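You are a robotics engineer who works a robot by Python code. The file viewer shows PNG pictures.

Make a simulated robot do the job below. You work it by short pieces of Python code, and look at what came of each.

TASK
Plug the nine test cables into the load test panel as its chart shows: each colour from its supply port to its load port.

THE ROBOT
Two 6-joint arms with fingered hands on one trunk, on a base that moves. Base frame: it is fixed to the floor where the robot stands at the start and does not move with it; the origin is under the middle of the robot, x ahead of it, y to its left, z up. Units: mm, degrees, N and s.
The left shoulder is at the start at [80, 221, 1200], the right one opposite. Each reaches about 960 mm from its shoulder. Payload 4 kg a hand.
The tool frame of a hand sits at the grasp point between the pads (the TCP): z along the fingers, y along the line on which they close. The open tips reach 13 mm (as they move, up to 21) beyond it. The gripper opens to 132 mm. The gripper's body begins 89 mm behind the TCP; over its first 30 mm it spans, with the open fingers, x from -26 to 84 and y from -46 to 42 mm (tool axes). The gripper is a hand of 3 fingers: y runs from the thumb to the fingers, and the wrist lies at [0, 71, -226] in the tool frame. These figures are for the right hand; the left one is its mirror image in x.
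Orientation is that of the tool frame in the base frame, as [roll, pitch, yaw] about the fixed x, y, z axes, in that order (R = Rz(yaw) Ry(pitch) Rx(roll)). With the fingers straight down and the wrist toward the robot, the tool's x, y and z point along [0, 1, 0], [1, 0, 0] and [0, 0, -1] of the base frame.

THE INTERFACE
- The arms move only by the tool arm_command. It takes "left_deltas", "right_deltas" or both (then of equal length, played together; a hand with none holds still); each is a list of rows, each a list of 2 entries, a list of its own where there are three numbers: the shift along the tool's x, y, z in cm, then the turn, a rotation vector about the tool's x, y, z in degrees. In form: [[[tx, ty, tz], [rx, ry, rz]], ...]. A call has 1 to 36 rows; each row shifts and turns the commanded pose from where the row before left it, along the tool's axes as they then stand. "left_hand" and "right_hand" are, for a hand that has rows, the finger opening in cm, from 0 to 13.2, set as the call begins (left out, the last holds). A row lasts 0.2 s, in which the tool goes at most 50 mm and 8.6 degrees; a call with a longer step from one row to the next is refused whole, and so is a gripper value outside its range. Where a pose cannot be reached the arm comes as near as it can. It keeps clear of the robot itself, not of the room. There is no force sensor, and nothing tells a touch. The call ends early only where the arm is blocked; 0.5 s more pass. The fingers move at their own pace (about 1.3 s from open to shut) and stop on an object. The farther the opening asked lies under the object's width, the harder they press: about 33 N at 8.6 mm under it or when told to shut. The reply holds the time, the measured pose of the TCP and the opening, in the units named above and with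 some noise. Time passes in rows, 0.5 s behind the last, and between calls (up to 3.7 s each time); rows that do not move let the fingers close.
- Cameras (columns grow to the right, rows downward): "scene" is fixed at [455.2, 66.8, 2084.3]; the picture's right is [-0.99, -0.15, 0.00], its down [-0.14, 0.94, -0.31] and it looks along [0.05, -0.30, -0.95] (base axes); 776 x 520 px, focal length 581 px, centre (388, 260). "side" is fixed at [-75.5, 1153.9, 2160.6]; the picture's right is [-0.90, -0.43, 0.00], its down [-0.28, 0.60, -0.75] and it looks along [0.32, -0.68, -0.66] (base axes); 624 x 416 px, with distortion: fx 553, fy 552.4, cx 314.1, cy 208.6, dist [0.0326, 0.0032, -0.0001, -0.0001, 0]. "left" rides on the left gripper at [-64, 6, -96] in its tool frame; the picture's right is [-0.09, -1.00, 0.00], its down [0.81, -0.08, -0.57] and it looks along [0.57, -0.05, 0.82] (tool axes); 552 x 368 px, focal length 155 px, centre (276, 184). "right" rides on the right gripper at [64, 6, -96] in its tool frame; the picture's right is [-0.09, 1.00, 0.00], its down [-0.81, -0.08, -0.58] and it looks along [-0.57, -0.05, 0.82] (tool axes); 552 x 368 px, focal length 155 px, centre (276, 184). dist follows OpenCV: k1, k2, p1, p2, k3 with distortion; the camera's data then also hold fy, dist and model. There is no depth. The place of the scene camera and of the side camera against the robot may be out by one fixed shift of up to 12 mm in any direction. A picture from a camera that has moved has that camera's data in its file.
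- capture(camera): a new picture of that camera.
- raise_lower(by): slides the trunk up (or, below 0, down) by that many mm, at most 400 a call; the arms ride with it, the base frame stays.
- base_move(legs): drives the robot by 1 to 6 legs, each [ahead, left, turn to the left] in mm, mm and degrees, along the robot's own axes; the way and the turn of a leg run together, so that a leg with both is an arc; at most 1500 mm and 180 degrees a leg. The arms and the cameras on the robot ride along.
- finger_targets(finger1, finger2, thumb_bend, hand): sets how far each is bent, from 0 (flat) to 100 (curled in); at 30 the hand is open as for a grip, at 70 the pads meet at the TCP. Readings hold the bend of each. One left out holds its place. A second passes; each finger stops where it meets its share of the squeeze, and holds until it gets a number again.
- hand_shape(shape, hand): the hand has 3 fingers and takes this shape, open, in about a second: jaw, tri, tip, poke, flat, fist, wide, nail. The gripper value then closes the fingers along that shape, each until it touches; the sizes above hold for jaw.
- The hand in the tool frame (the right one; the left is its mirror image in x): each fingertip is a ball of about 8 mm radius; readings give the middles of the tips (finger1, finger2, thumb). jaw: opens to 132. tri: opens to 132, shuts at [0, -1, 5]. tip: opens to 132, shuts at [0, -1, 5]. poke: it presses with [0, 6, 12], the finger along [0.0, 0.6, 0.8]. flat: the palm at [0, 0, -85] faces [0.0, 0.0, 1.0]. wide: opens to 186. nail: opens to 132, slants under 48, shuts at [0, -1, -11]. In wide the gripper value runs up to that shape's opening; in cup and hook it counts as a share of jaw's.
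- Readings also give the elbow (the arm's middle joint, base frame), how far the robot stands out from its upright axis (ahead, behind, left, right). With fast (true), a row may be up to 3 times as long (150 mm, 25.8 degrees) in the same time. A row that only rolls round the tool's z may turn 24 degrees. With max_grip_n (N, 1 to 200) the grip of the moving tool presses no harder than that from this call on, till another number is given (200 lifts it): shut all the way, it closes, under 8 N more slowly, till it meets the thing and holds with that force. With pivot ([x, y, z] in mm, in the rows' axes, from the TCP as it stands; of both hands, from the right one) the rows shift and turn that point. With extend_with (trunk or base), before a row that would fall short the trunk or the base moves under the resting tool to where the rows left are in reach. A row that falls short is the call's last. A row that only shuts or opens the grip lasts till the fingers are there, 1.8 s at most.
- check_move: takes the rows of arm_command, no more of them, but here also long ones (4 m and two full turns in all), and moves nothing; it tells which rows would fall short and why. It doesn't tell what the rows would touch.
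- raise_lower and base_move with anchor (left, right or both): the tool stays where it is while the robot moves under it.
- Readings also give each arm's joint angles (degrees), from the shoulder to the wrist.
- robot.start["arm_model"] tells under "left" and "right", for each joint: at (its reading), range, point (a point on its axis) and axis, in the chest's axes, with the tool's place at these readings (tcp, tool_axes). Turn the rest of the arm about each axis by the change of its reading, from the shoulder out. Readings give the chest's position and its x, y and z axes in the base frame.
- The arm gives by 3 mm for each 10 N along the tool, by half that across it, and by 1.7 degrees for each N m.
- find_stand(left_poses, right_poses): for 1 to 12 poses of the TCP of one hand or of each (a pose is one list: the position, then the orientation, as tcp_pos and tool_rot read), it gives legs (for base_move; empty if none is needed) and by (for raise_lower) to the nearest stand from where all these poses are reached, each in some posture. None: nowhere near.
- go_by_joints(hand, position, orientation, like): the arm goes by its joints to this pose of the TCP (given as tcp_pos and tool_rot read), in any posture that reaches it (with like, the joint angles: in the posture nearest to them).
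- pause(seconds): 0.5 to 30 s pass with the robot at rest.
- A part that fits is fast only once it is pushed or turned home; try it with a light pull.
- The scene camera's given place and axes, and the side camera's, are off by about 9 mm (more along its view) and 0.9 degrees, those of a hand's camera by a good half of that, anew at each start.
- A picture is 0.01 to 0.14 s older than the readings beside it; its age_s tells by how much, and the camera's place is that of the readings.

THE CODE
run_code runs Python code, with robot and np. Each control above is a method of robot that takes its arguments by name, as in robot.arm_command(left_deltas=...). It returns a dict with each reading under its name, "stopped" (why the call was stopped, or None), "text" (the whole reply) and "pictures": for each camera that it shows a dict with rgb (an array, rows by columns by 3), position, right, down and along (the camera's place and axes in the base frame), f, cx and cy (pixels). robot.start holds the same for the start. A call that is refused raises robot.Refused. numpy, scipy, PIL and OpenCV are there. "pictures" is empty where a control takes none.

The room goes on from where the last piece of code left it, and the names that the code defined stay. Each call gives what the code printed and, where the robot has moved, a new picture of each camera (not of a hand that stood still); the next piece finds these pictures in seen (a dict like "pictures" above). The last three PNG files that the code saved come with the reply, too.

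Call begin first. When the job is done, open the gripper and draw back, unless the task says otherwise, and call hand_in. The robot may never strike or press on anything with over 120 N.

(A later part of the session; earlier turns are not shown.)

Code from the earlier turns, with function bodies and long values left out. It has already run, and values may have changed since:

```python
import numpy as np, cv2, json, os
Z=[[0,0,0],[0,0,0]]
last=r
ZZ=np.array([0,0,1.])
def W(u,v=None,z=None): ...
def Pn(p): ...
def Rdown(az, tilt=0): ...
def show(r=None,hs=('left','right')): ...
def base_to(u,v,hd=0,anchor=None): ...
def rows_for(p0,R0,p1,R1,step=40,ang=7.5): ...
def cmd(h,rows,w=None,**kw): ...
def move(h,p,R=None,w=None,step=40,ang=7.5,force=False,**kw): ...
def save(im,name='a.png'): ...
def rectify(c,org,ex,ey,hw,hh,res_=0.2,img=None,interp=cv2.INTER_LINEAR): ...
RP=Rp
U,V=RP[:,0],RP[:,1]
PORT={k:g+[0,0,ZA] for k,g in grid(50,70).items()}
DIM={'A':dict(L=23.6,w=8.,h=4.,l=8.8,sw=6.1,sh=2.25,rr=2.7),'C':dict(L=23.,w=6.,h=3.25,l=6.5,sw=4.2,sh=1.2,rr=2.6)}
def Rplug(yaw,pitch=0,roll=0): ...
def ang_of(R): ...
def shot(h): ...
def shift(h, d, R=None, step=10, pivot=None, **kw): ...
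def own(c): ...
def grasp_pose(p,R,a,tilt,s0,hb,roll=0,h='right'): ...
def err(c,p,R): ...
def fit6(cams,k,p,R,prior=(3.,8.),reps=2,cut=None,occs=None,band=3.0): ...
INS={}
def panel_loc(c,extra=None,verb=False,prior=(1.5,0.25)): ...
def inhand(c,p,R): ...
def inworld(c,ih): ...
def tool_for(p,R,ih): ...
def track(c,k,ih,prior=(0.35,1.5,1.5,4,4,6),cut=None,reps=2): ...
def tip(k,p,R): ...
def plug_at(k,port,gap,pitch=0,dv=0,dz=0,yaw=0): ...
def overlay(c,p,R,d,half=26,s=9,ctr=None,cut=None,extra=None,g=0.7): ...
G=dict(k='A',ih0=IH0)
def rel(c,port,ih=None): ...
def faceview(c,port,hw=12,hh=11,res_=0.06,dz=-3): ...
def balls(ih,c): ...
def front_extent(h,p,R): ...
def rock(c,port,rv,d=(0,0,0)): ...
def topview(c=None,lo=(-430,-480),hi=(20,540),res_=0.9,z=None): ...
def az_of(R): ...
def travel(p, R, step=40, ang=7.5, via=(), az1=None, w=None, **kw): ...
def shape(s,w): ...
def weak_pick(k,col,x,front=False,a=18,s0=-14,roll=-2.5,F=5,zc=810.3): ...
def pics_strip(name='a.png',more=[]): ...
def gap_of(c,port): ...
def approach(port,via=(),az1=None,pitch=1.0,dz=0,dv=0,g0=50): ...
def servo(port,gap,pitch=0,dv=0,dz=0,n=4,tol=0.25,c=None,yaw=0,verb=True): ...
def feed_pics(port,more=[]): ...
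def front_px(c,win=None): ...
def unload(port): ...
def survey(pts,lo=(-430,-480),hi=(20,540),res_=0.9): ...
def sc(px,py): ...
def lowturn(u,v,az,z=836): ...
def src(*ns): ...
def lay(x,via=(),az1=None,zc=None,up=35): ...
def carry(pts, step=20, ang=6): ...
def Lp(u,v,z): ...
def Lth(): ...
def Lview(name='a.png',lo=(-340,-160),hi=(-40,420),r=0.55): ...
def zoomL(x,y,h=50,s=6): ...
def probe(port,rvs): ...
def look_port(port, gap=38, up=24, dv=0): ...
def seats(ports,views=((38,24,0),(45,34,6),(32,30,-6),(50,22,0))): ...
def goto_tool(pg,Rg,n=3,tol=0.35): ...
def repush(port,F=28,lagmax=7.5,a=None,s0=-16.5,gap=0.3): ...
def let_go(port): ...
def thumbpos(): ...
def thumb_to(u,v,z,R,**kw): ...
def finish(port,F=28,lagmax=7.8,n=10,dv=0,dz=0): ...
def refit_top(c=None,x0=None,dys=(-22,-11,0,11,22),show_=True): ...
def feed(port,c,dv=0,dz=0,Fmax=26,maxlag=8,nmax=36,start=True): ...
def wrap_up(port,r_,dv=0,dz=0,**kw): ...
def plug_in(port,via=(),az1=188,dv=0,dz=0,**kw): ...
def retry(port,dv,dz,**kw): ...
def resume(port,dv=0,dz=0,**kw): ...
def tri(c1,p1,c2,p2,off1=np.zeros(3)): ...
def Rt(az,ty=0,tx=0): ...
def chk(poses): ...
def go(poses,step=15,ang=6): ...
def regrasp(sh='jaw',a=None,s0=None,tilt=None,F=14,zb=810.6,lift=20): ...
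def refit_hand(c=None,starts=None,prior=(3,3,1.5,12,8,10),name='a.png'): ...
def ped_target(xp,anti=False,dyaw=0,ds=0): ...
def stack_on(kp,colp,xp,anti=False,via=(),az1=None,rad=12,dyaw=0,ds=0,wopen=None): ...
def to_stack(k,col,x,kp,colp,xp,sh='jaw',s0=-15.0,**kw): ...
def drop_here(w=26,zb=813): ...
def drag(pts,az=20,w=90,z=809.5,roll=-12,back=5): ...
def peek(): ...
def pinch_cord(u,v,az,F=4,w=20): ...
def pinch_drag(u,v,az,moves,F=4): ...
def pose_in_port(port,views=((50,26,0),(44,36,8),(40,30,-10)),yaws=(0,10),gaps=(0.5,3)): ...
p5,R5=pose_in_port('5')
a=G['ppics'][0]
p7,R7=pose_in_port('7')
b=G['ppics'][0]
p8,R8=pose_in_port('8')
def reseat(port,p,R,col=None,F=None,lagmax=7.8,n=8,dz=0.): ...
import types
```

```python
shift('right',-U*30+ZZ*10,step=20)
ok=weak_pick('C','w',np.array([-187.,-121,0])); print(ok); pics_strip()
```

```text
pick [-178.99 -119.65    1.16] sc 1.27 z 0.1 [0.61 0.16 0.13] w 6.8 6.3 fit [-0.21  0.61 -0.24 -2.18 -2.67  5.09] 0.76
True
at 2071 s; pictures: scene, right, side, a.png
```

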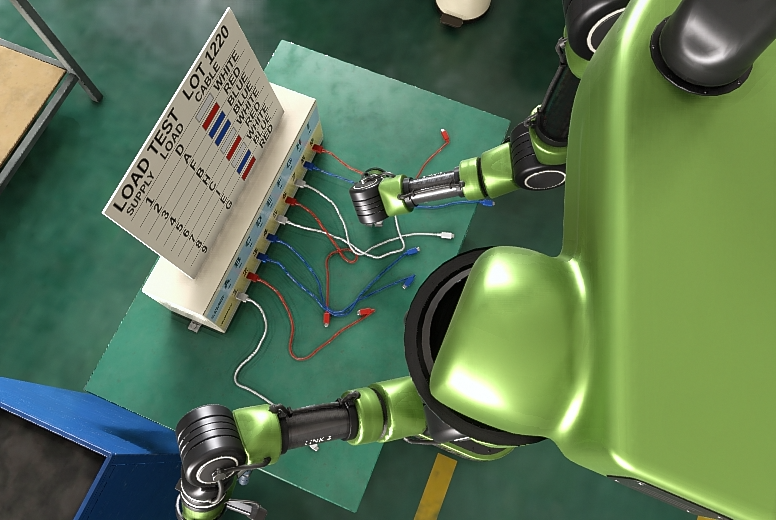

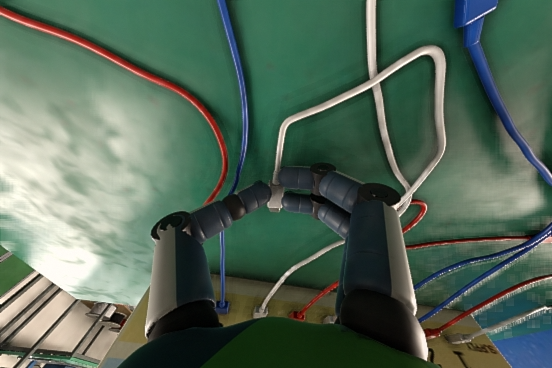

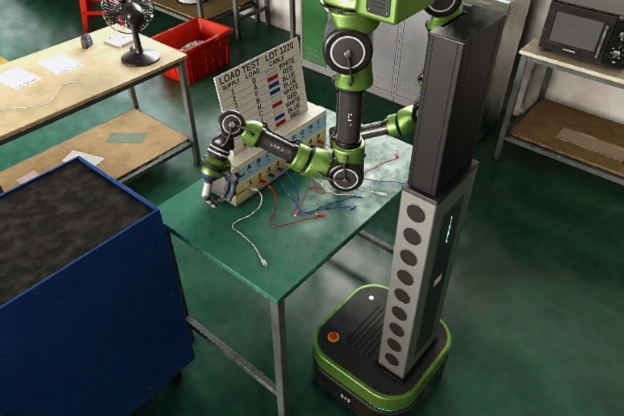

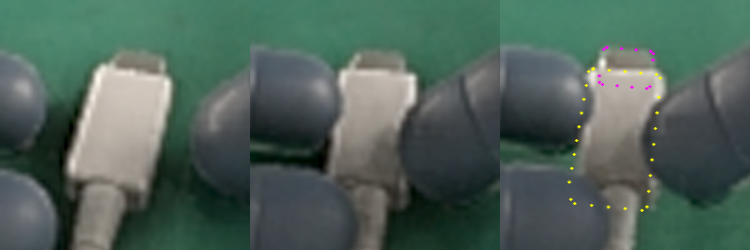

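```python
def front_px(c,win=None):
    p,R=inworld(c,G['fit']); d=DIM[G['k']]
    im,X,Y,_=rectify(c,p+R@[0,0,d['h']],R[:,1],R[:,0],d['w']*0.6,6,0.1,img=c['rgb'].astype(np.float32),interp=cv2.INTER_CUBIC)
    pr=im.mean(1)+4; y=Y[:,0]
    if G['col']=='w': sig=np.log(pr[:,2 if G['k']=='A' else 0])
    elif G['col']=='b': sig=np.log(pr[:,2]/pr[:,0])
    else: sig=np.log(pr[:,0]/pr[:,1])
    g=-np.gradient(sig); f=G.get('flast',-0.4); g=g*np.exp(-0.5*((y-f)/1.6)**2); i=g.argmax(); lo=max(i-10,0); w=np.clip(g[lo:i+11]-0.3*g[i],0,None); return float((w*y[lo:i+11]).sum()/max(w.sum(),1e-9))
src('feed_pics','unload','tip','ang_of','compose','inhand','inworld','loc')
c=approach('H',via=[W(-150,-130,880)],az1=193)
print(rel(c,'H')); save(np.hstack([overlay(c,*inworld(c,G['ih']),None,half=36,s=7),overlay(c,*inworld(c,G['ih']),DIM['C'],half=36,s=7)]),'a.png')
```

```text
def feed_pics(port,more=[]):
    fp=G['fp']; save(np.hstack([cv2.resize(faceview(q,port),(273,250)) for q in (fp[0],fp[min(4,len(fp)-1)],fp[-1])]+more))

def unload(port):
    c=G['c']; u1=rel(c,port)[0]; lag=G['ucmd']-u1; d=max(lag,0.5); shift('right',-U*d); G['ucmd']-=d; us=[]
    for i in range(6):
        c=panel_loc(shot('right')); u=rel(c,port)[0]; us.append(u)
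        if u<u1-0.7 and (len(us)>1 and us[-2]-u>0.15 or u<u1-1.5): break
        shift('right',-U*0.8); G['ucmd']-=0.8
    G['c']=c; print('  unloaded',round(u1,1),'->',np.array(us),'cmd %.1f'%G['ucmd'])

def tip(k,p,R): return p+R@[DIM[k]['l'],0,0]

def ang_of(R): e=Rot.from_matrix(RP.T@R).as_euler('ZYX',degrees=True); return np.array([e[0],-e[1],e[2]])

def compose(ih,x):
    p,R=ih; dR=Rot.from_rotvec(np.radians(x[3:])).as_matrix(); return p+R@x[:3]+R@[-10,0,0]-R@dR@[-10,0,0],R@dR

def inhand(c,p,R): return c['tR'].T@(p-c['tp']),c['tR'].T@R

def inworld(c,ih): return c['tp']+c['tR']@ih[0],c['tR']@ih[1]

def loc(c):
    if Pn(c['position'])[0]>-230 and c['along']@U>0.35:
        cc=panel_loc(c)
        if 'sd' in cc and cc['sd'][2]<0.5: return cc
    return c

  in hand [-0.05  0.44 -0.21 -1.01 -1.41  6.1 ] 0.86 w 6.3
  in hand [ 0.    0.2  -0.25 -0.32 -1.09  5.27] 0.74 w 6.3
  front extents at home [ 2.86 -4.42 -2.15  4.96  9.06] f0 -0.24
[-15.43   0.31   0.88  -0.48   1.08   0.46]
at 2076 s; pictures: scene, right, side, a.png
```

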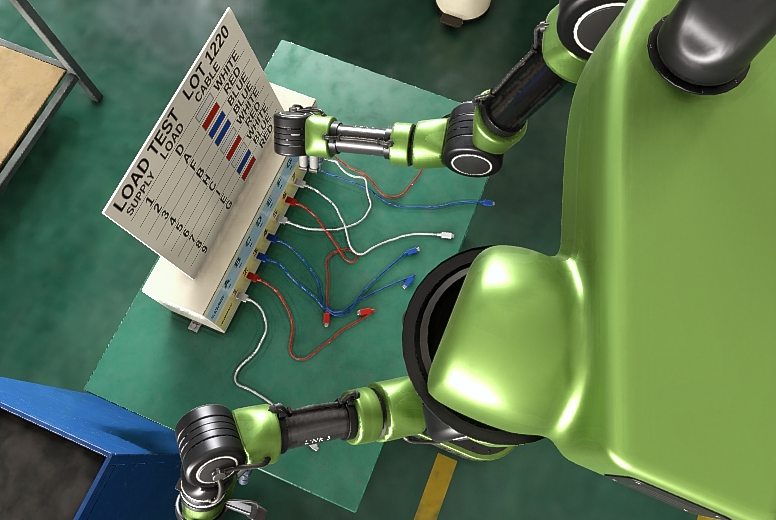

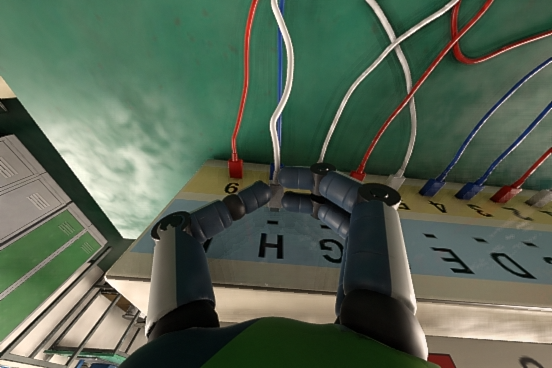

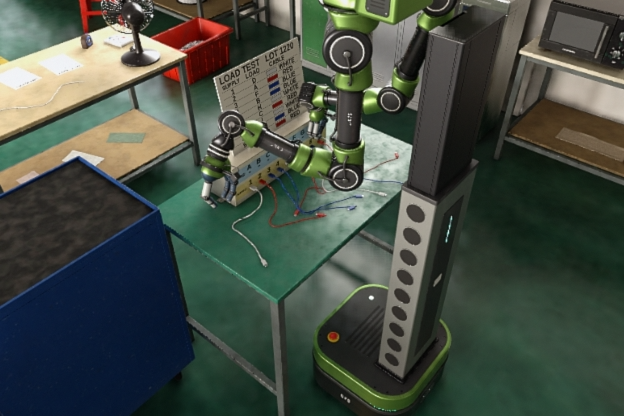

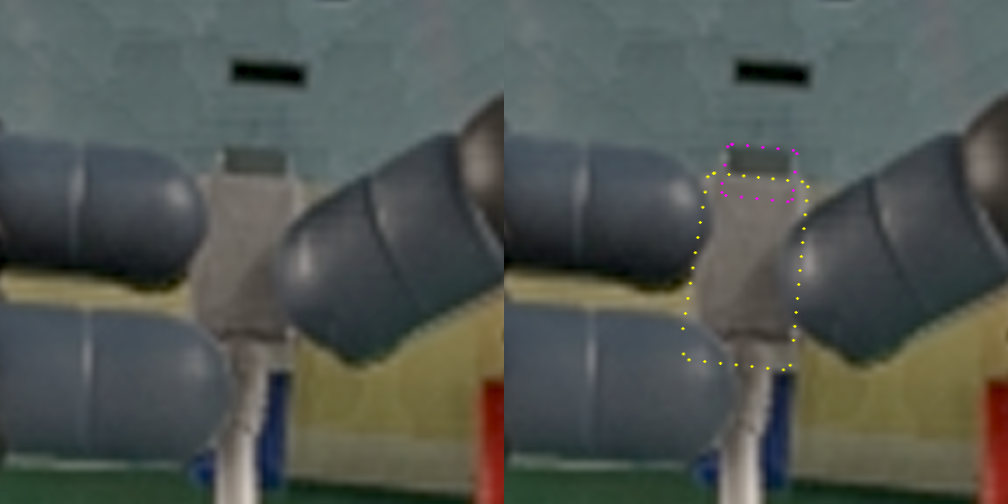

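```python
def wfeed(port,c,dv=0,dz=0,depth=4.0,nmax=16,start=True,maxlag=3.6):
    k=G['k']; l=DIM[k]['l']; pitch=G['pitch']
    if start: c=servo(port,2.0,pitch,dv,dz,c=c,tol=0.22,n=6); G['ucmd']=rel(c,port)[0]; G['fp']=[c]; G['flast']=G['f0']; G['gaps']=[]
    r_=rel(c,port); log=[]; res_='steps'; rolls=[(3,0,0),(-3,0,0),(-3,0,0),(3,0,0)]; nq=0
    for i in range(nmax):
        lag=G['ucmd']-r_[0]; e=r_[1:3]-[dv,dz]; lat=-np.where(np.abs(e)>0.25,np.clip(0.6*e,-.5,.5),0); du=0.9 if lag<maxlag-0.6 else 0.; tag=''
        if (lag>2.2 and nq<4) or nq in(1,3):
            du=0.4 if lag<maxlag-0.4 else 0.; rock(c,port,rolls[nq],(du,*lat)); nq+=1; tag='R'
        else: cmd('right',rows_for(np.zeros(3),c['tR'],RP@np.r_[du,lat],c['tR'])+[Z])
        G['ucmd']+=du; c=panel_loc(shot('right')); G['fp'].append(c); r_=rel(c,port); g,f=gap_of(c,port); lag=G['ucmd']-r_[0]; G['gaps'].append(g); G['flast']=0.5*G['flast']+0.5*(f+G['f0'])
        log.append(tag+'[%.1f %.1f %.1f g%.1f f%.1f L%.1f]'%(*r_[:3],g,f,lag))
        if nq%2==0 and g<l-depth+0.5 and r_[0]>depth: res_='in'; break
        if nq%2==0 and ((lag>maxlag-0.6 and nq==4) or f<-1.6): res_='stall'; break
        if last['stopped']: res_='stopped'; break
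    print(' '.join(log)); print(' ',port,res_,len(log),'w',last['right_grip_width']); G['c']=c
    return res_
r_=wfeed('H',c); feed_pics('H')
```

```text
servo [-2.43 -0.11 -0.22 -0.51  0.93  0.47]
[-1.5 -0.5 -0.4 g7.6 f0.9 L-0.0] [-0.8 -0.4 -0.2 g7.4 f0.2 L0.2] [-0.1 0.1 -0.0 g7.6 f-0.8 L0.3] [1.0 -0.2 -0.3 g6.6 f-0.7 L0.1] [1.8 0.2 -0.2 g3.0 f2.0 L0.3] [2.9 -0.1 0.2 g2.6 f0.9 L0.0] [4.2 0.1 0.6 g2.3 f-0.5 L-0.4]
  H in 7 w 0.1
at 2081 s; pictures: scene, right, side, a.png
```

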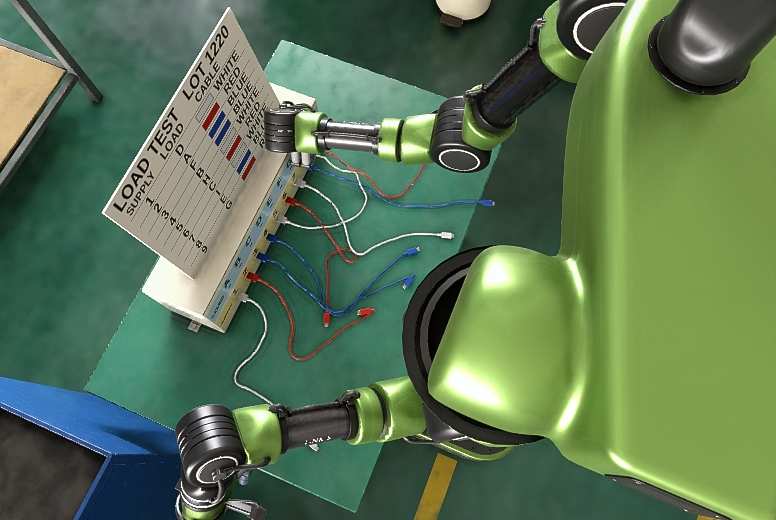

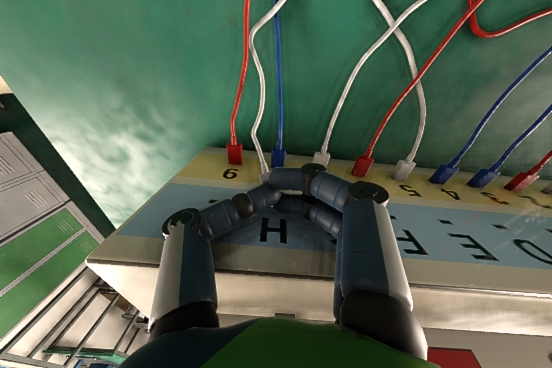

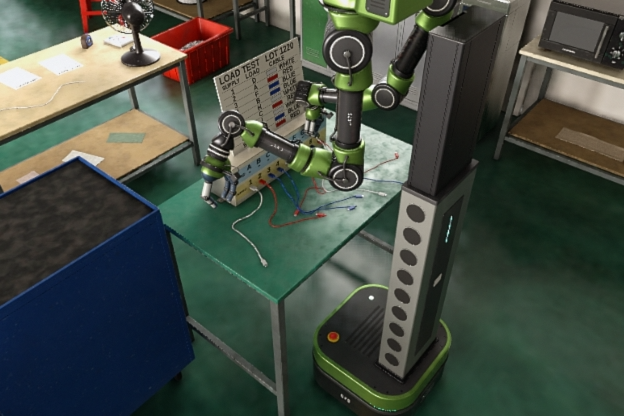

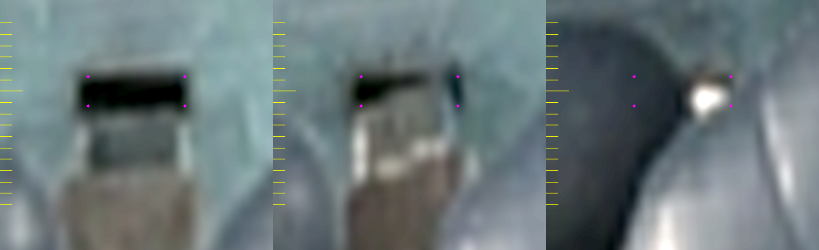

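```python
fp=G['fp']; ims=[cv2.resize(faceview(q,'H',hw=14,hh=17,dz=-9),(280,340)) for q in fp]
save(np.vstack([np.hstack(ims[:4]),np.hstack(ims[4:8])]),'a.png')
for q in fp: print(q['tips'].ravel())
shift('right',-U*40+ZZ*5,step=15); cmd('right',[Z],w=30); c=panel_loc(shot('right'))
save(topview(c,lo=(-260,-280),hi=(10,20),res_=0.4),'b.png')
```

```text
[ 11.7  10.  -10.6 -11.8  11.6 -10.9  -0.2 -11.8 -12. ]
[ 11.7  10.  -10.6 -11.8  11.6 -10.9   0.  -11.6 -13. ]
[ 11.7  10.  -10.6 -11.8  11.6 -10.9   0.  -11.6 -13. ]
[ 12.4   8.  -12.2 -12.4  11.5 -10.   -0.4  -9.3 -12.6]
[ 12.4   8.  -12.2 -12.4  11.5 -10.   -0.4  -9.3 -12.6]
[ 12.4   8.  -12.2 -12.4  11.5 -10.   -0.4  -9.3 -12.6]
[ 12.9   7.2 -12.6 -12.1  10.6 -11.   -0.4  -9.3 -12.6]
[ 12.4   3.5 -12.4 -12.    4.5 -12.3   0.   -5.2 -12.8]
at 2083 s; pictures: scene, right, side, a.png, b.png
```

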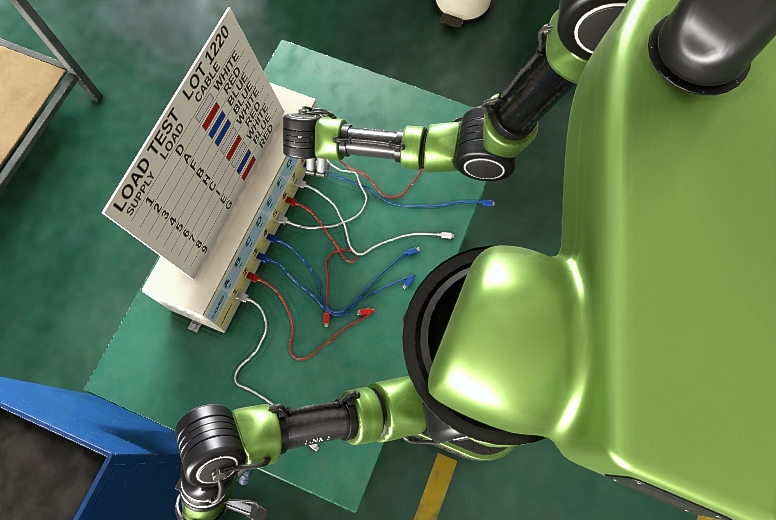

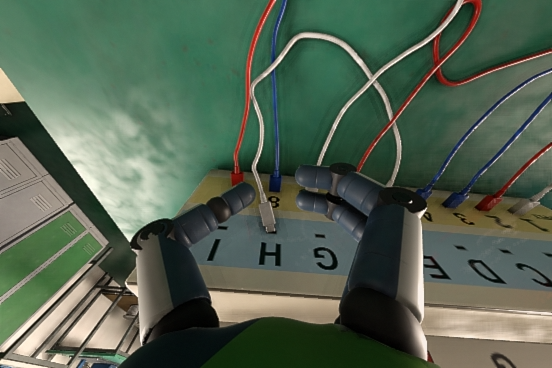

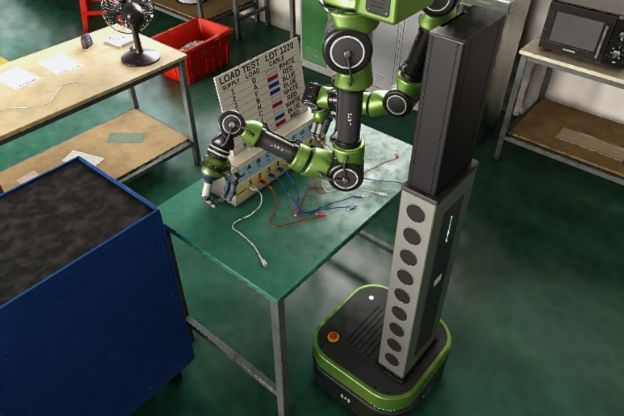

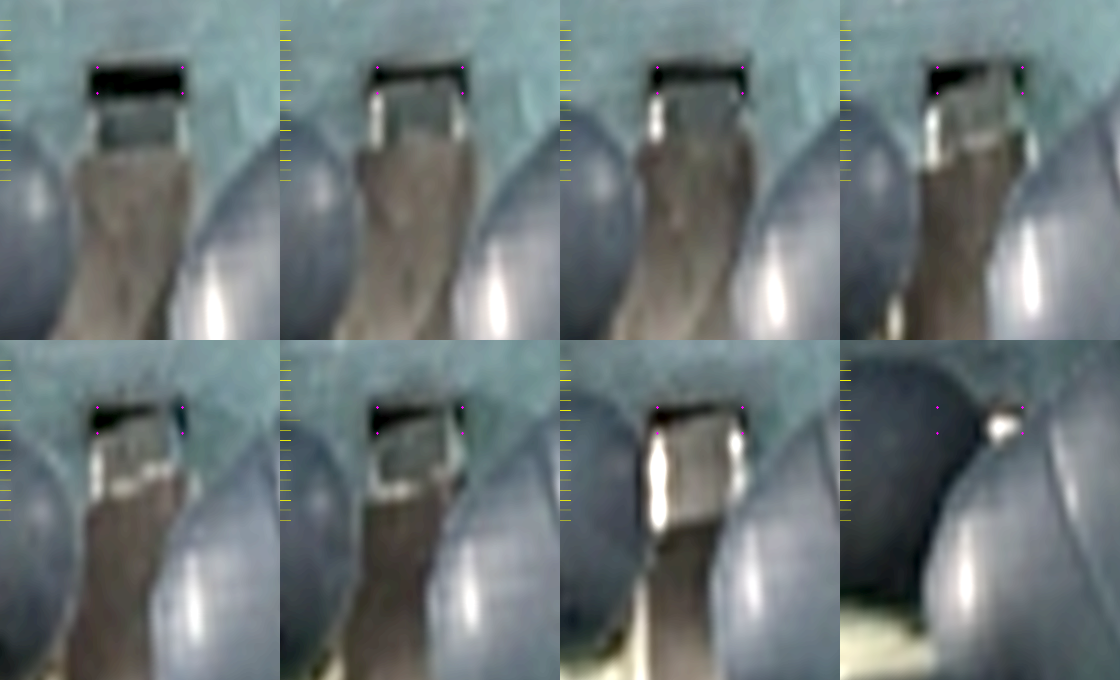

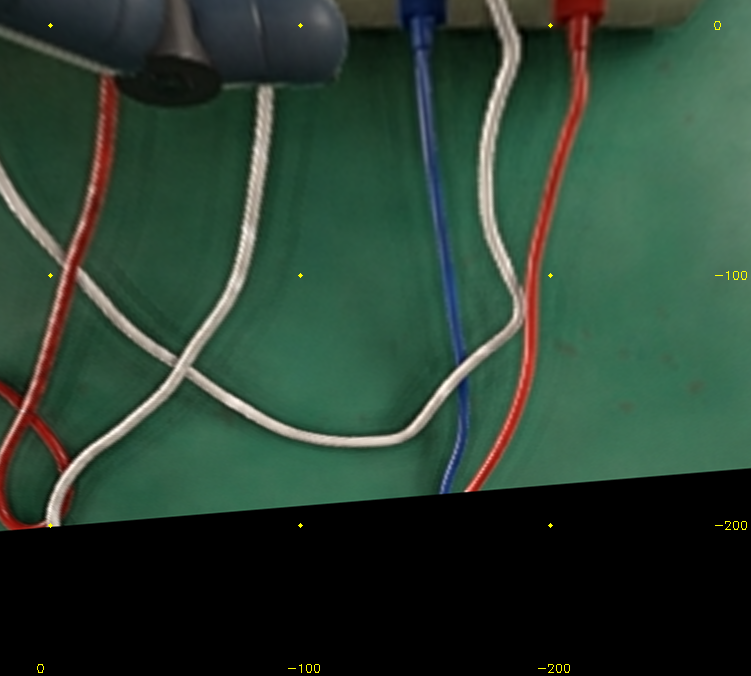

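```python
shift('right',-U*5+ZZ*8); shape('jaw',24)
cs=[look_port('H',*v) for v in ((50,26,0),(44,36,10),(40,30,-14),(60,14,-6))]
def fit_tip(cs,k,port,starts,prior=(2,2,2,15,15,15),cut=None):
    best=[]
    for yw,pt,rl in starts:
        R=Rplug(yw,pt,rl); p=W(PORT[port]+[0.3,0,0])-R@[DIM[k]['l'],0,0]
        p,R,x,e=fit6(cs,k,p,R,prior=prior,occs=[own(q) for q in cs],cut=cut,reps=3); best.append((e,p,R))
    best.sort(key=lambda t:t[0])
    for e,p,R in best[:4]: print('%.2f'%e,Pn(tip(k,p,R))-PORT[port],ang_of(R))
    return best[0][1:]
p,R=fit_tip(cs,'C','H',[(yw,pt,0) for yw in(0,10) for pt in(10,25,40)])
save(np.vstack([np.hstack([overlay(q,p,R,d,half=24,s=6) for q in cs]) for d in (None,DIM['C'])]),'a.png')
```

```text
0.73 [-2.55 -0.36  1.77] [ 28.44  48.25 -11.26]
0.76 [-1.19 -0.24  0.64] [24.15 36.96 -8.8 ]
1.01 [-1.27 -0.7   0.48] [13.89 46.09  1.17]
1.01 [-0.85 -0.52  0.83] [11.89 34.49  0.06]
at 2091 s; pictures: scene, right, side, a.png
```

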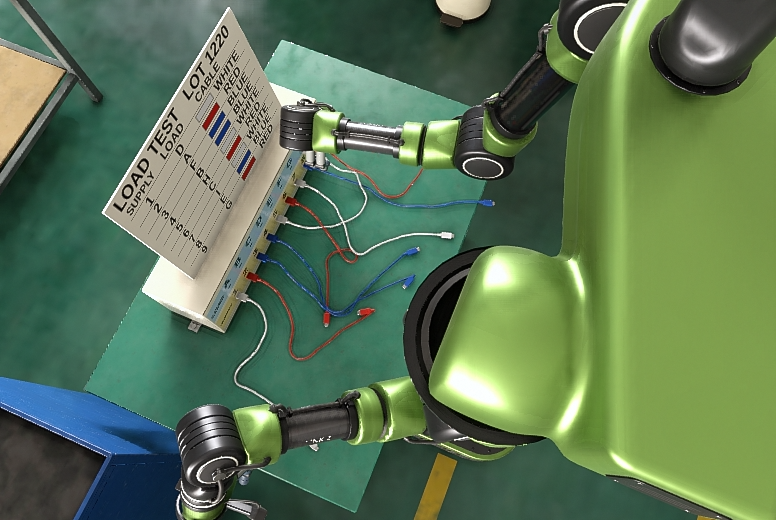

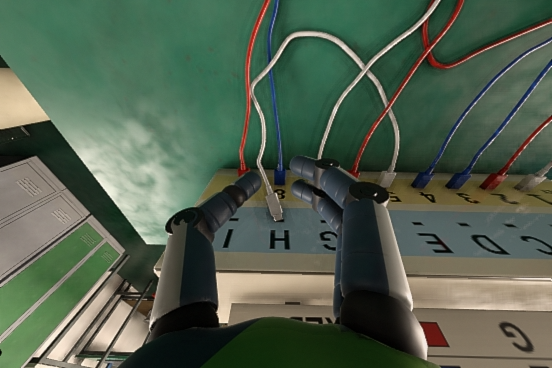

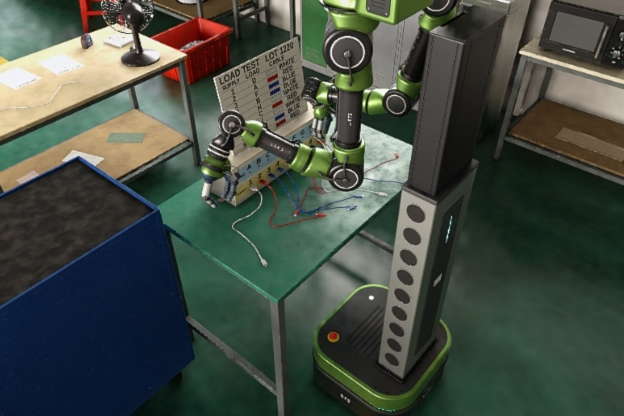

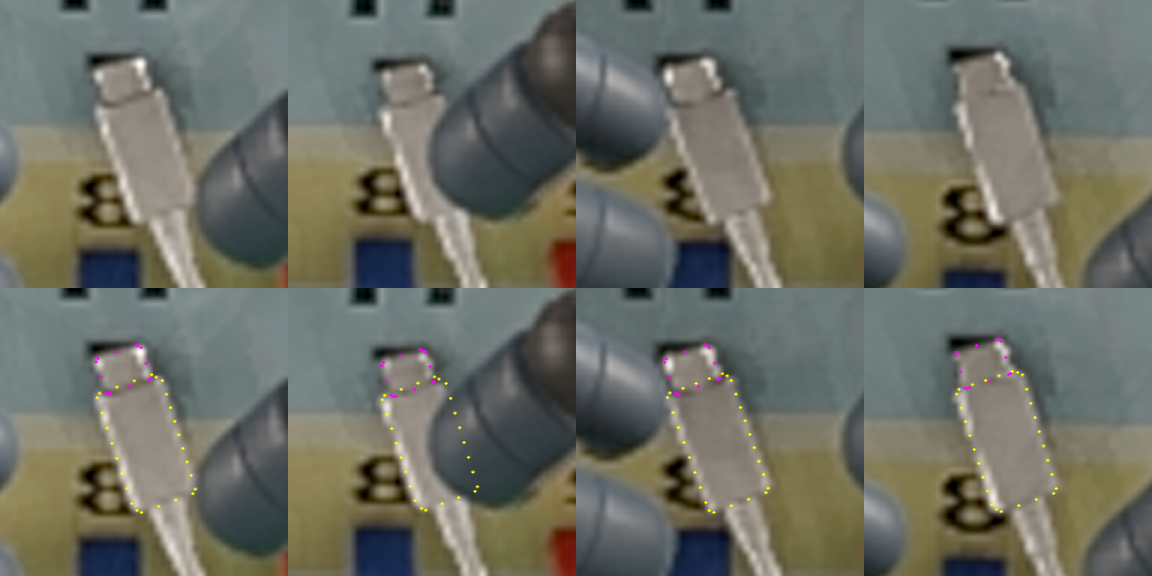

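```python
R=Rplug(25,40,-9); p=W(PORT['H']+[-1.3,-0.3,0.8])-R@[6.5,0,0]
pg,Rg=grasp_pose(p,R,14,3,-15,0,0)
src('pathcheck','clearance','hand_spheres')
for off in ([-10,0,45],[-5,0,25],[0,0,0]):
    q=pg+R@off; print(Pn(q),chk([(q,Rg)]),front_extent('right',q,Rg))
```

```text
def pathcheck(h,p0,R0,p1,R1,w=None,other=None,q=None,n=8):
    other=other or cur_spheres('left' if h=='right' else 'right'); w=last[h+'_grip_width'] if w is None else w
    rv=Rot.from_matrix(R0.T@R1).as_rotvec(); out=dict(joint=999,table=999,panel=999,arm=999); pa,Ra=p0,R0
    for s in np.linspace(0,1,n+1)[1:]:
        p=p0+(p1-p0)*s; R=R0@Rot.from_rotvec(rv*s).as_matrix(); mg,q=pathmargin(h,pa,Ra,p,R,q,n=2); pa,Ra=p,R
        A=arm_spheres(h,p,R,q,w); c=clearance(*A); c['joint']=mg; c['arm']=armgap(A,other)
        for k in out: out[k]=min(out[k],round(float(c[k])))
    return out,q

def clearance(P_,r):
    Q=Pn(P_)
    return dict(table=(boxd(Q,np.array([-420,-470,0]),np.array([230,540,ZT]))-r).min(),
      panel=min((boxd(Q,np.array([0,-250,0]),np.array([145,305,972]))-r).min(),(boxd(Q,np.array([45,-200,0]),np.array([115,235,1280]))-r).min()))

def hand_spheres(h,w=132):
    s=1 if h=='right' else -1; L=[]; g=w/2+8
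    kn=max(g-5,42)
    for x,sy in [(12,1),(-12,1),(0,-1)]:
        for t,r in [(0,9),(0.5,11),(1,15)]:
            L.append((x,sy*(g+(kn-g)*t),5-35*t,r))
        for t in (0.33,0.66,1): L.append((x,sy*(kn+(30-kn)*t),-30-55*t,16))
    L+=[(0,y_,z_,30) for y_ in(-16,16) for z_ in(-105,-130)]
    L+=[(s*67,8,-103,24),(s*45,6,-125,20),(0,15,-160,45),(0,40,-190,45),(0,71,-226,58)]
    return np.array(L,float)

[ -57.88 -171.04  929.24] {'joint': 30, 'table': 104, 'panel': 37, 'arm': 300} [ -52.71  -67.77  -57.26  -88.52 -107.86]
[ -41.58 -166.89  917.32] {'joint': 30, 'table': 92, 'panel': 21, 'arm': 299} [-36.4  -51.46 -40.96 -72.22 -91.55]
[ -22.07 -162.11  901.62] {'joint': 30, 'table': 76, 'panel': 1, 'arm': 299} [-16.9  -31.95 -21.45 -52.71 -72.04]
at 2091 s; pictures: none, as the robot has not moved
```

```python
cs2=[]
for off in ([-10,0,45],[-22,14,30],[0,-14,30],[-3,0,20]):
    go([(pg+R@off,Rg)]); cs2.append(panel_loc(shot('right')))
allc=cs+cs2
p1,R1,x,e=fit6(allc,'C',p,R,prior=(3,3,3,20,20,20),occs=[own(q) for q in allc],reps=3)
print(e,Pn(tip('C',p1,R1))-PORT['H'],ang_of(R1))
save(np.vstack([np.hstack([overlay(q,p1,R1,d,half=24,s=6) for q in cs2]) for d in (None,DIM['C'])]),'a.png')
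```

```text
0.8108788995312964 [-1.33 -0.36  0.14] [ 27.62  46.94 -11.93]
at 2097 s; pictures: scene, right, side, a.png
```

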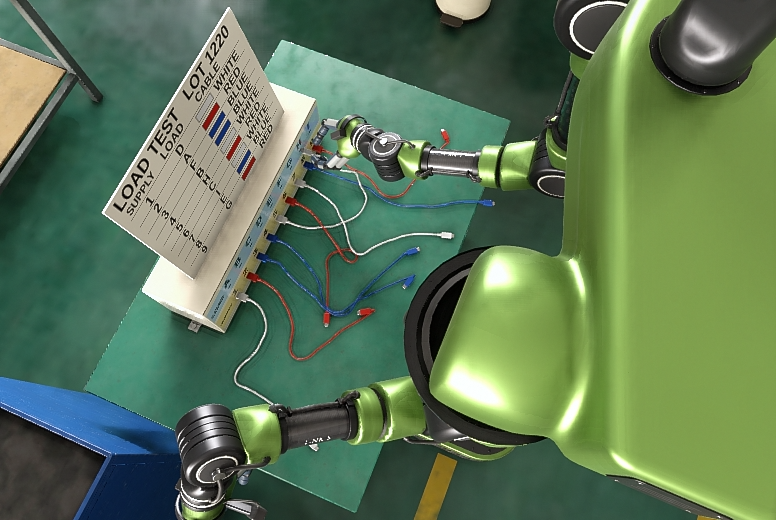

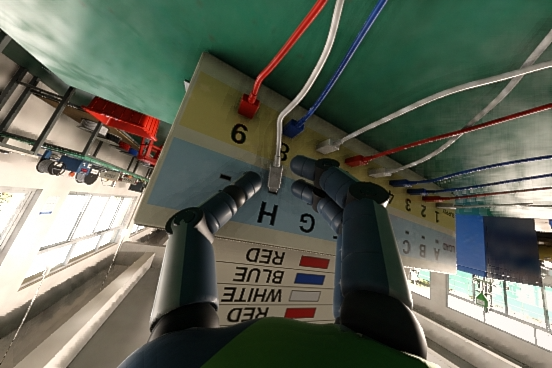

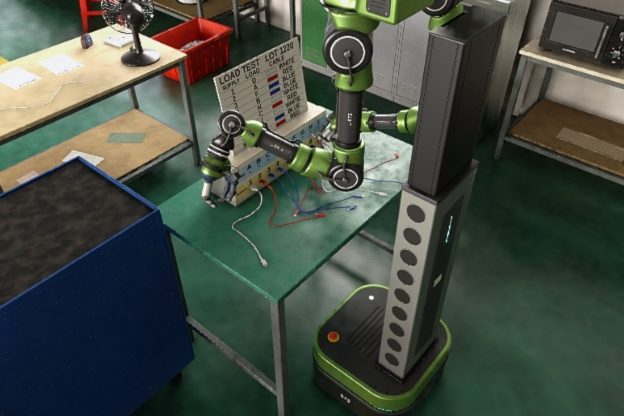

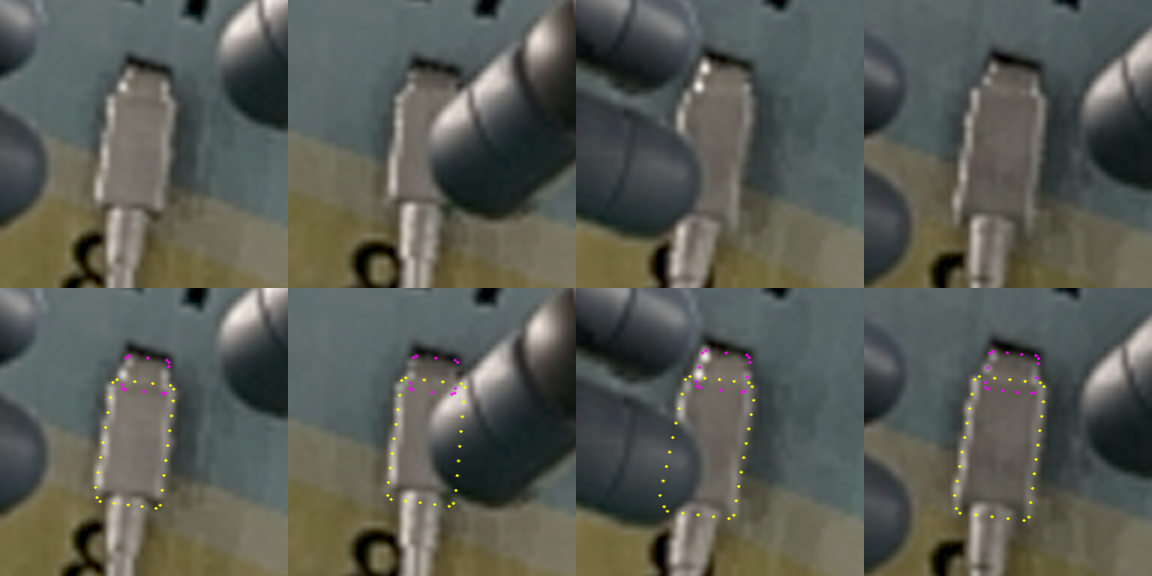

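```python
def air_grasp(k,col,p,R,a=14,s0=-15.5,hb=0.,F=14,w=20,pre=True):
    pg,Rg=grasp_pose(p,R,a,3,s0,hb,0); print('front',front_extent('right',pg,Rg))
    shape('jaw',w)
    if pre: move('right',pg+R@[0,0,13],Rg,step=10); c=goto_tool(pg+R@[0,0,12],Rg,1)
    c=goto_tool(pg,Rg); e_=err(c,pg,Rg)
    p2,R2,x,e=fit6([c],k,p,R,prior=(1,1,1,3,3,3),occs=[own(c)],reps=2); print('err',e_,'moved',x,round(e,2))
    ih0=inhand(c,p2,R2); cmd('right',[Z,Z],w=0,max_grip_n=6); cmd('right',[Z,Z],max_grip_n=F); c2=panel_loc(shot('right'))
    G.clear(); G.update(k=k,col=col,ih0=ih0,front=False); ih,xx,e=track(c2,k,ih0,prior=(0.7,2,1.5,5,4,8)); G['ih']=G['fit']=ih; G['pics']=[c,c2,c2]
    print('w',last['right_grip_width'],'fit',xx,round(e,2),'balls',balls(ih,c2).ravel())
air_grasp('C','w',p1,R1); pics_strip()
```

```text
front [-20.8  -31.43 -21.31 -59.9  -80.17]
err [-1.61  0.14 -0.21  0.03  0.2  -0.1 ] moved [-0.32  0.12  0.48  1.53  1.04  0.92] 0.63
w 8.6 fit [-0.37  2.48 -0.94 -4.53 -2.09  3.19] 0.87 balls [-35.83   7.51   0.54 -11.97  11.46   1.57 -20.64 -13.64   2.58]
at 2105 s; pictures: scene, right, side, a.png
```

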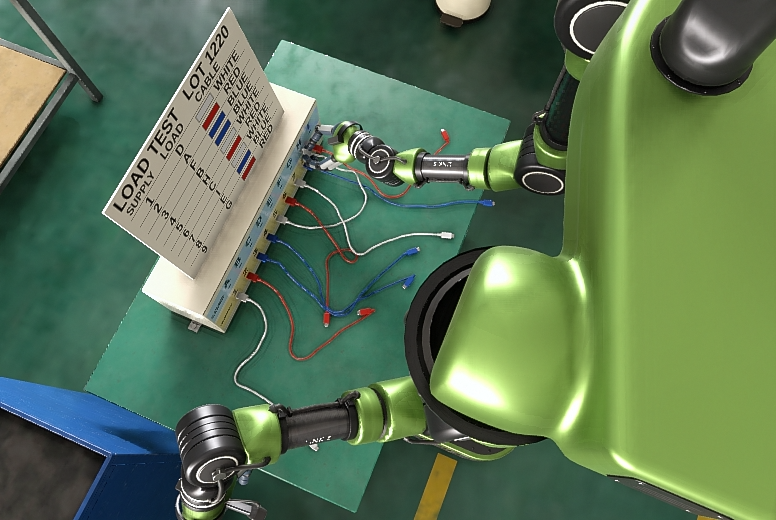

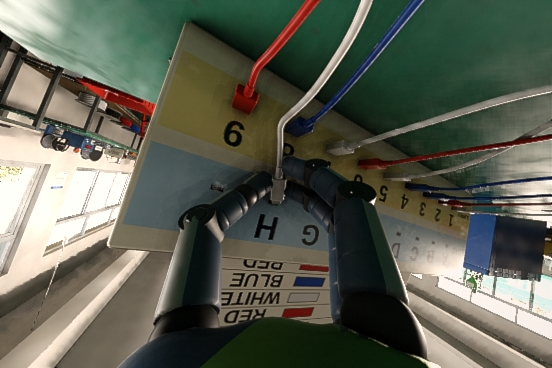

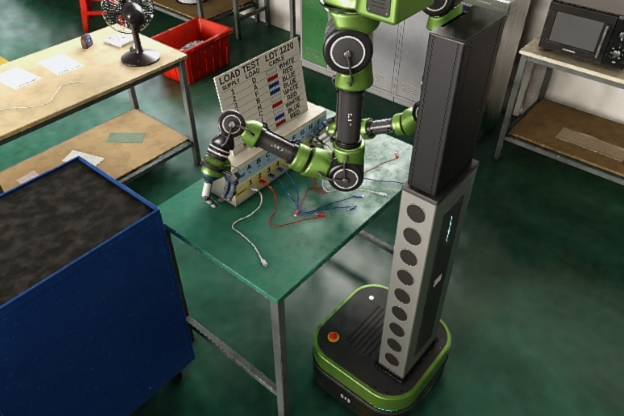

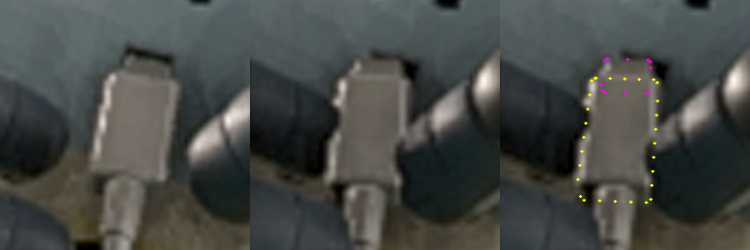

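```python
shift('right',-U*15+ZZ*3,step=8)
pt,Rt_=tool_for(*plug_at('C','H',45,1),G['ih']); go([(pt,Rt_)],step=10,ang=5)
G['ih0']=G['ih']
c=approach('H',az1=190)
print(rel(c,'H')); save(np.hstack([overlay(c,*inworld(c,G['ih']),None,half=36,s=7),overlay(c,*inworld(c,G['ih']),DIM['C'],half=36,s=7)]),'a.png')
```

```text
in hand [ 0.08 -0.49  0.47 -0.95 -2.15 -1.51] 0.81 w 8.7
  in hand [-0.08 -0.43  0.17 -0.72 -0.36 -0.77] 0.66 w 8.7
  front extents at home [-1.36 -7.04 -4.82 -0.5   3.38] f0 -0.30
[-15.96  -0.26   0.03   0.21   0.06   0.21]
at 2111 s; pictures: scene, right, side, a.png
```

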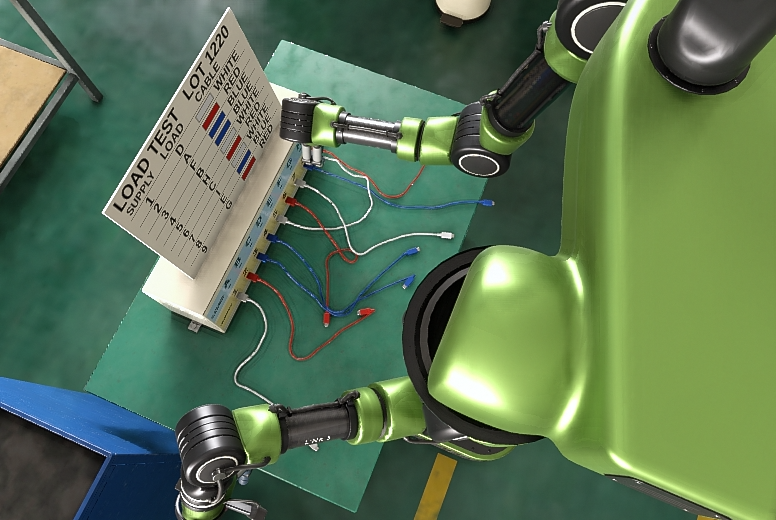

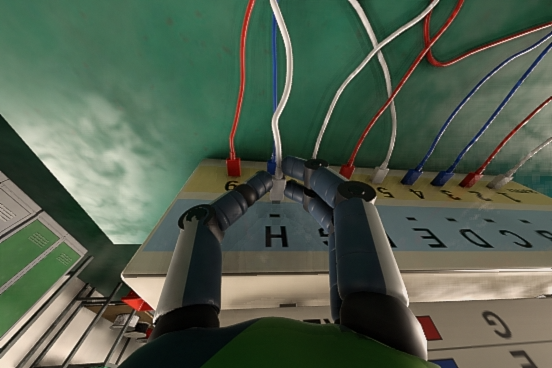

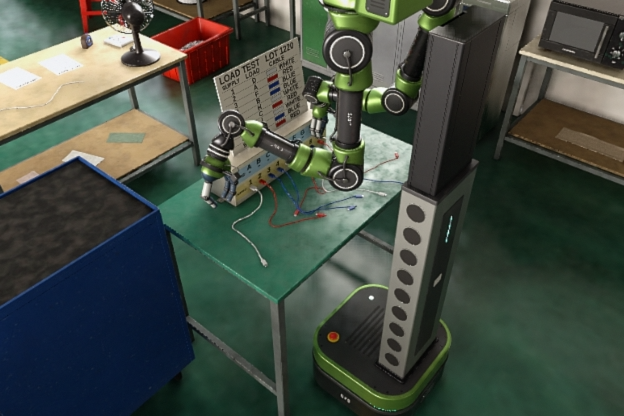

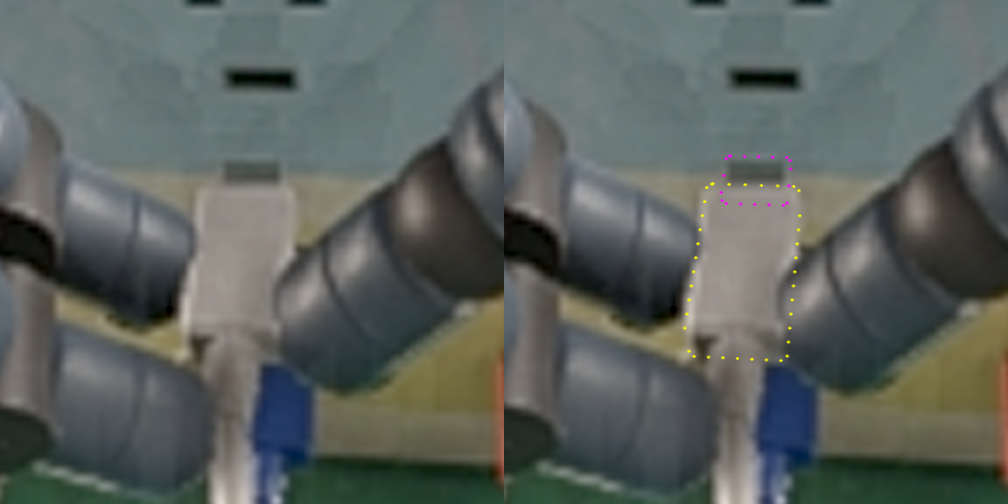

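```python
r_=feed('H',c); feed_pics('H')
```

```text
servo [-2.11  0.17 -0.16  0.18  1.08 -0.25]
[-2.2 0.1 -0.0 g9.1 f-0.2 L1.1] [-0.7 0.7 0.3 g7.5 f-0.3 L0.6] [0.7 -0.0 0.3 g6.6 f-0.8 L0.2] [1.5 -0.1 0.7 g5.5 f-0.9 L0.4] [1.9 0.1 0.2 g5.6 f-0.9 L1.0] [2.7 -0.2 0.6 g4.6 f-1.2 L1.2] [3.3 -0.6 0.3 g4.1 f-0.9 L1.6] [3.7 -0.7 -0.1 g4.0 f-1.0 L2.2] [4.4 -0.7 -0.1 g3.1 f-0.7 L2.5] [5.2 -0.5 -0.2 g3.4 f-1.8 L3.6] r[5.9 -0.7 -0.5 g3.0 f-1.8 L5.0] r[6.6 -0.4 -0.4 g2.6 f-2.2 L5.3] r[7.1 -0.2 0.1 g2.4 f-2.6 L5.8] r[9.8 0.2 -0.3 g-1.0 f-1.8 L4.1]
  H home 16 w 8.7
at 2131 s; pictures: scene, right, side, a.png
```

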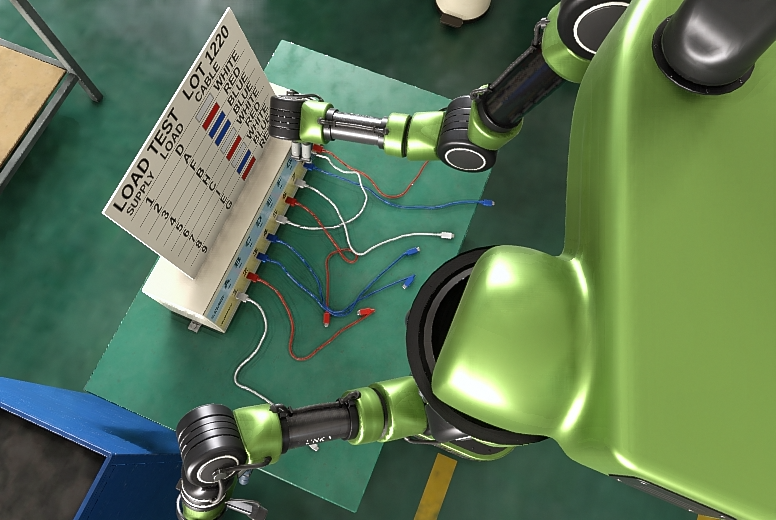

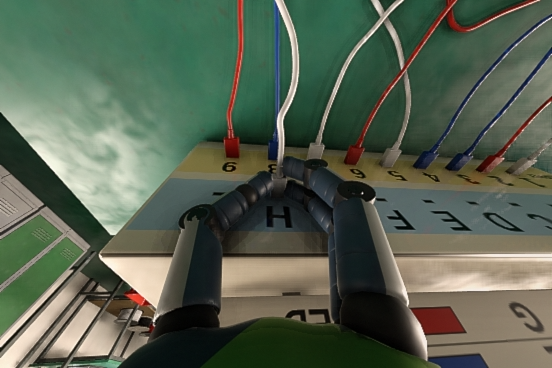

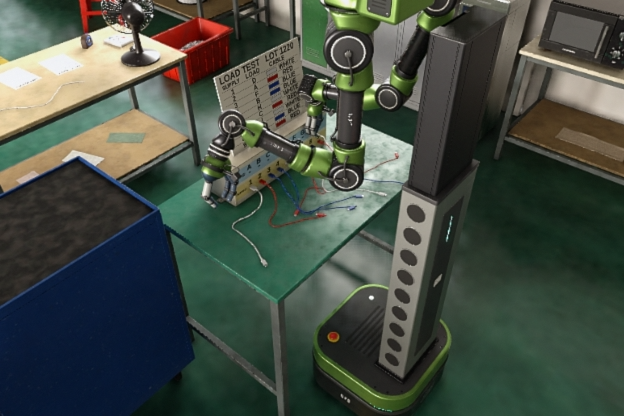

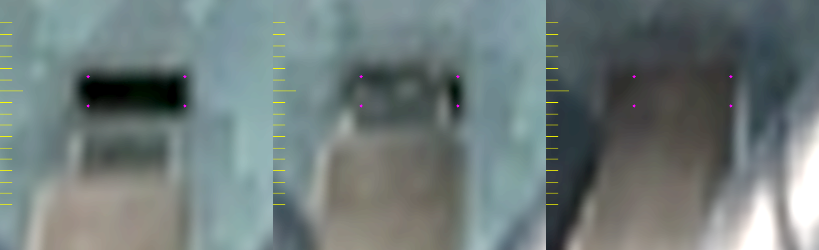

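```python
finish('H',F=26,lagmax=6,n=4); print(let_go('H')); p,R=pose_in_port('H'); save(np.hstack([G['seatpic']]+G['ppics']))
```

```text
finish [10.1 g-0.8 f-2.0 L5.0] [10.3 g-1.2 f-2.0 L5.8] w 8.7
seat H [-0.02  0.09 -0.01] [-0.45 -0.08 -0.23] 0.73
-0.021303501948966054
H 0.81 [ 0.02  0.92 -0.15] [-0.05 -1.02 -0.89]
at 2141 s; pictures: scene, right, side, a.png
```

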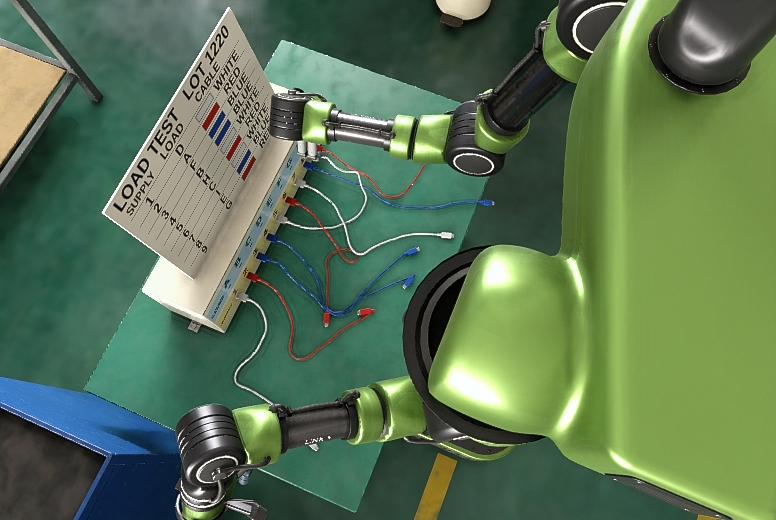

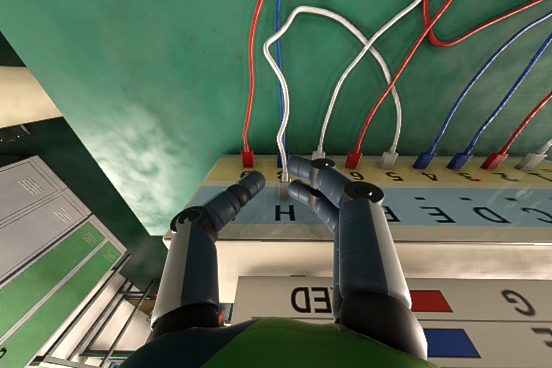

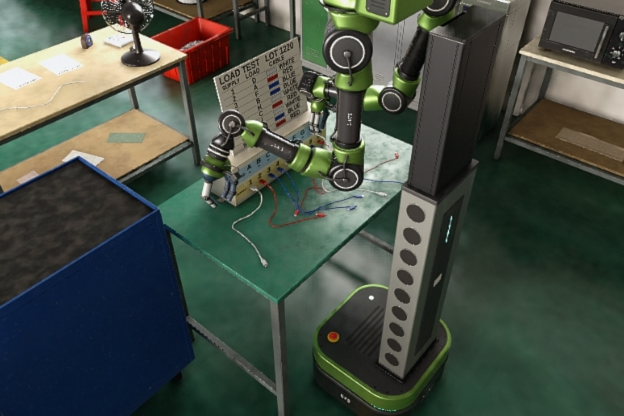

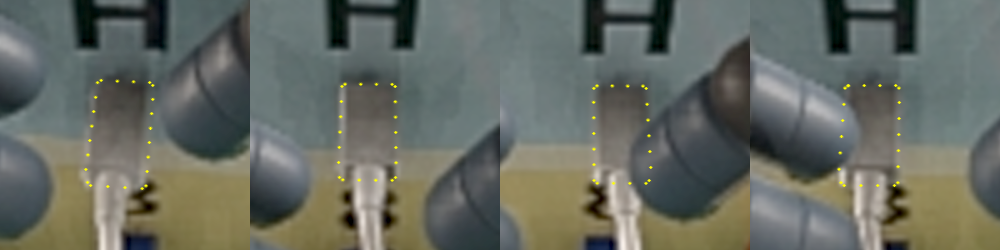

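```python
shift('right',-U*25+ZZ*10,step=20)
travel(W(-70,0,935),Rdown(186),az1=186,step=25)
ims=[]
for pt in '564':
    p,R=pose_in_port(pt); ims+=G['ppics'][:1]+G['ppics'][2:]
save(np.hstack(ims))
```

```text
5 0.77 [-0.46  0.14  0.49] [-0.4   1.27  0.61]
6 0.76 [-0.06  0.36 -0.14] [-0.8  -0.54 -1.4 ]
4 0.64 [ 0.32  0.25 -0.42] [ 0.13 -2.27 -0.74]
at 2152 s; pictures: scene, right, side, a.png
```

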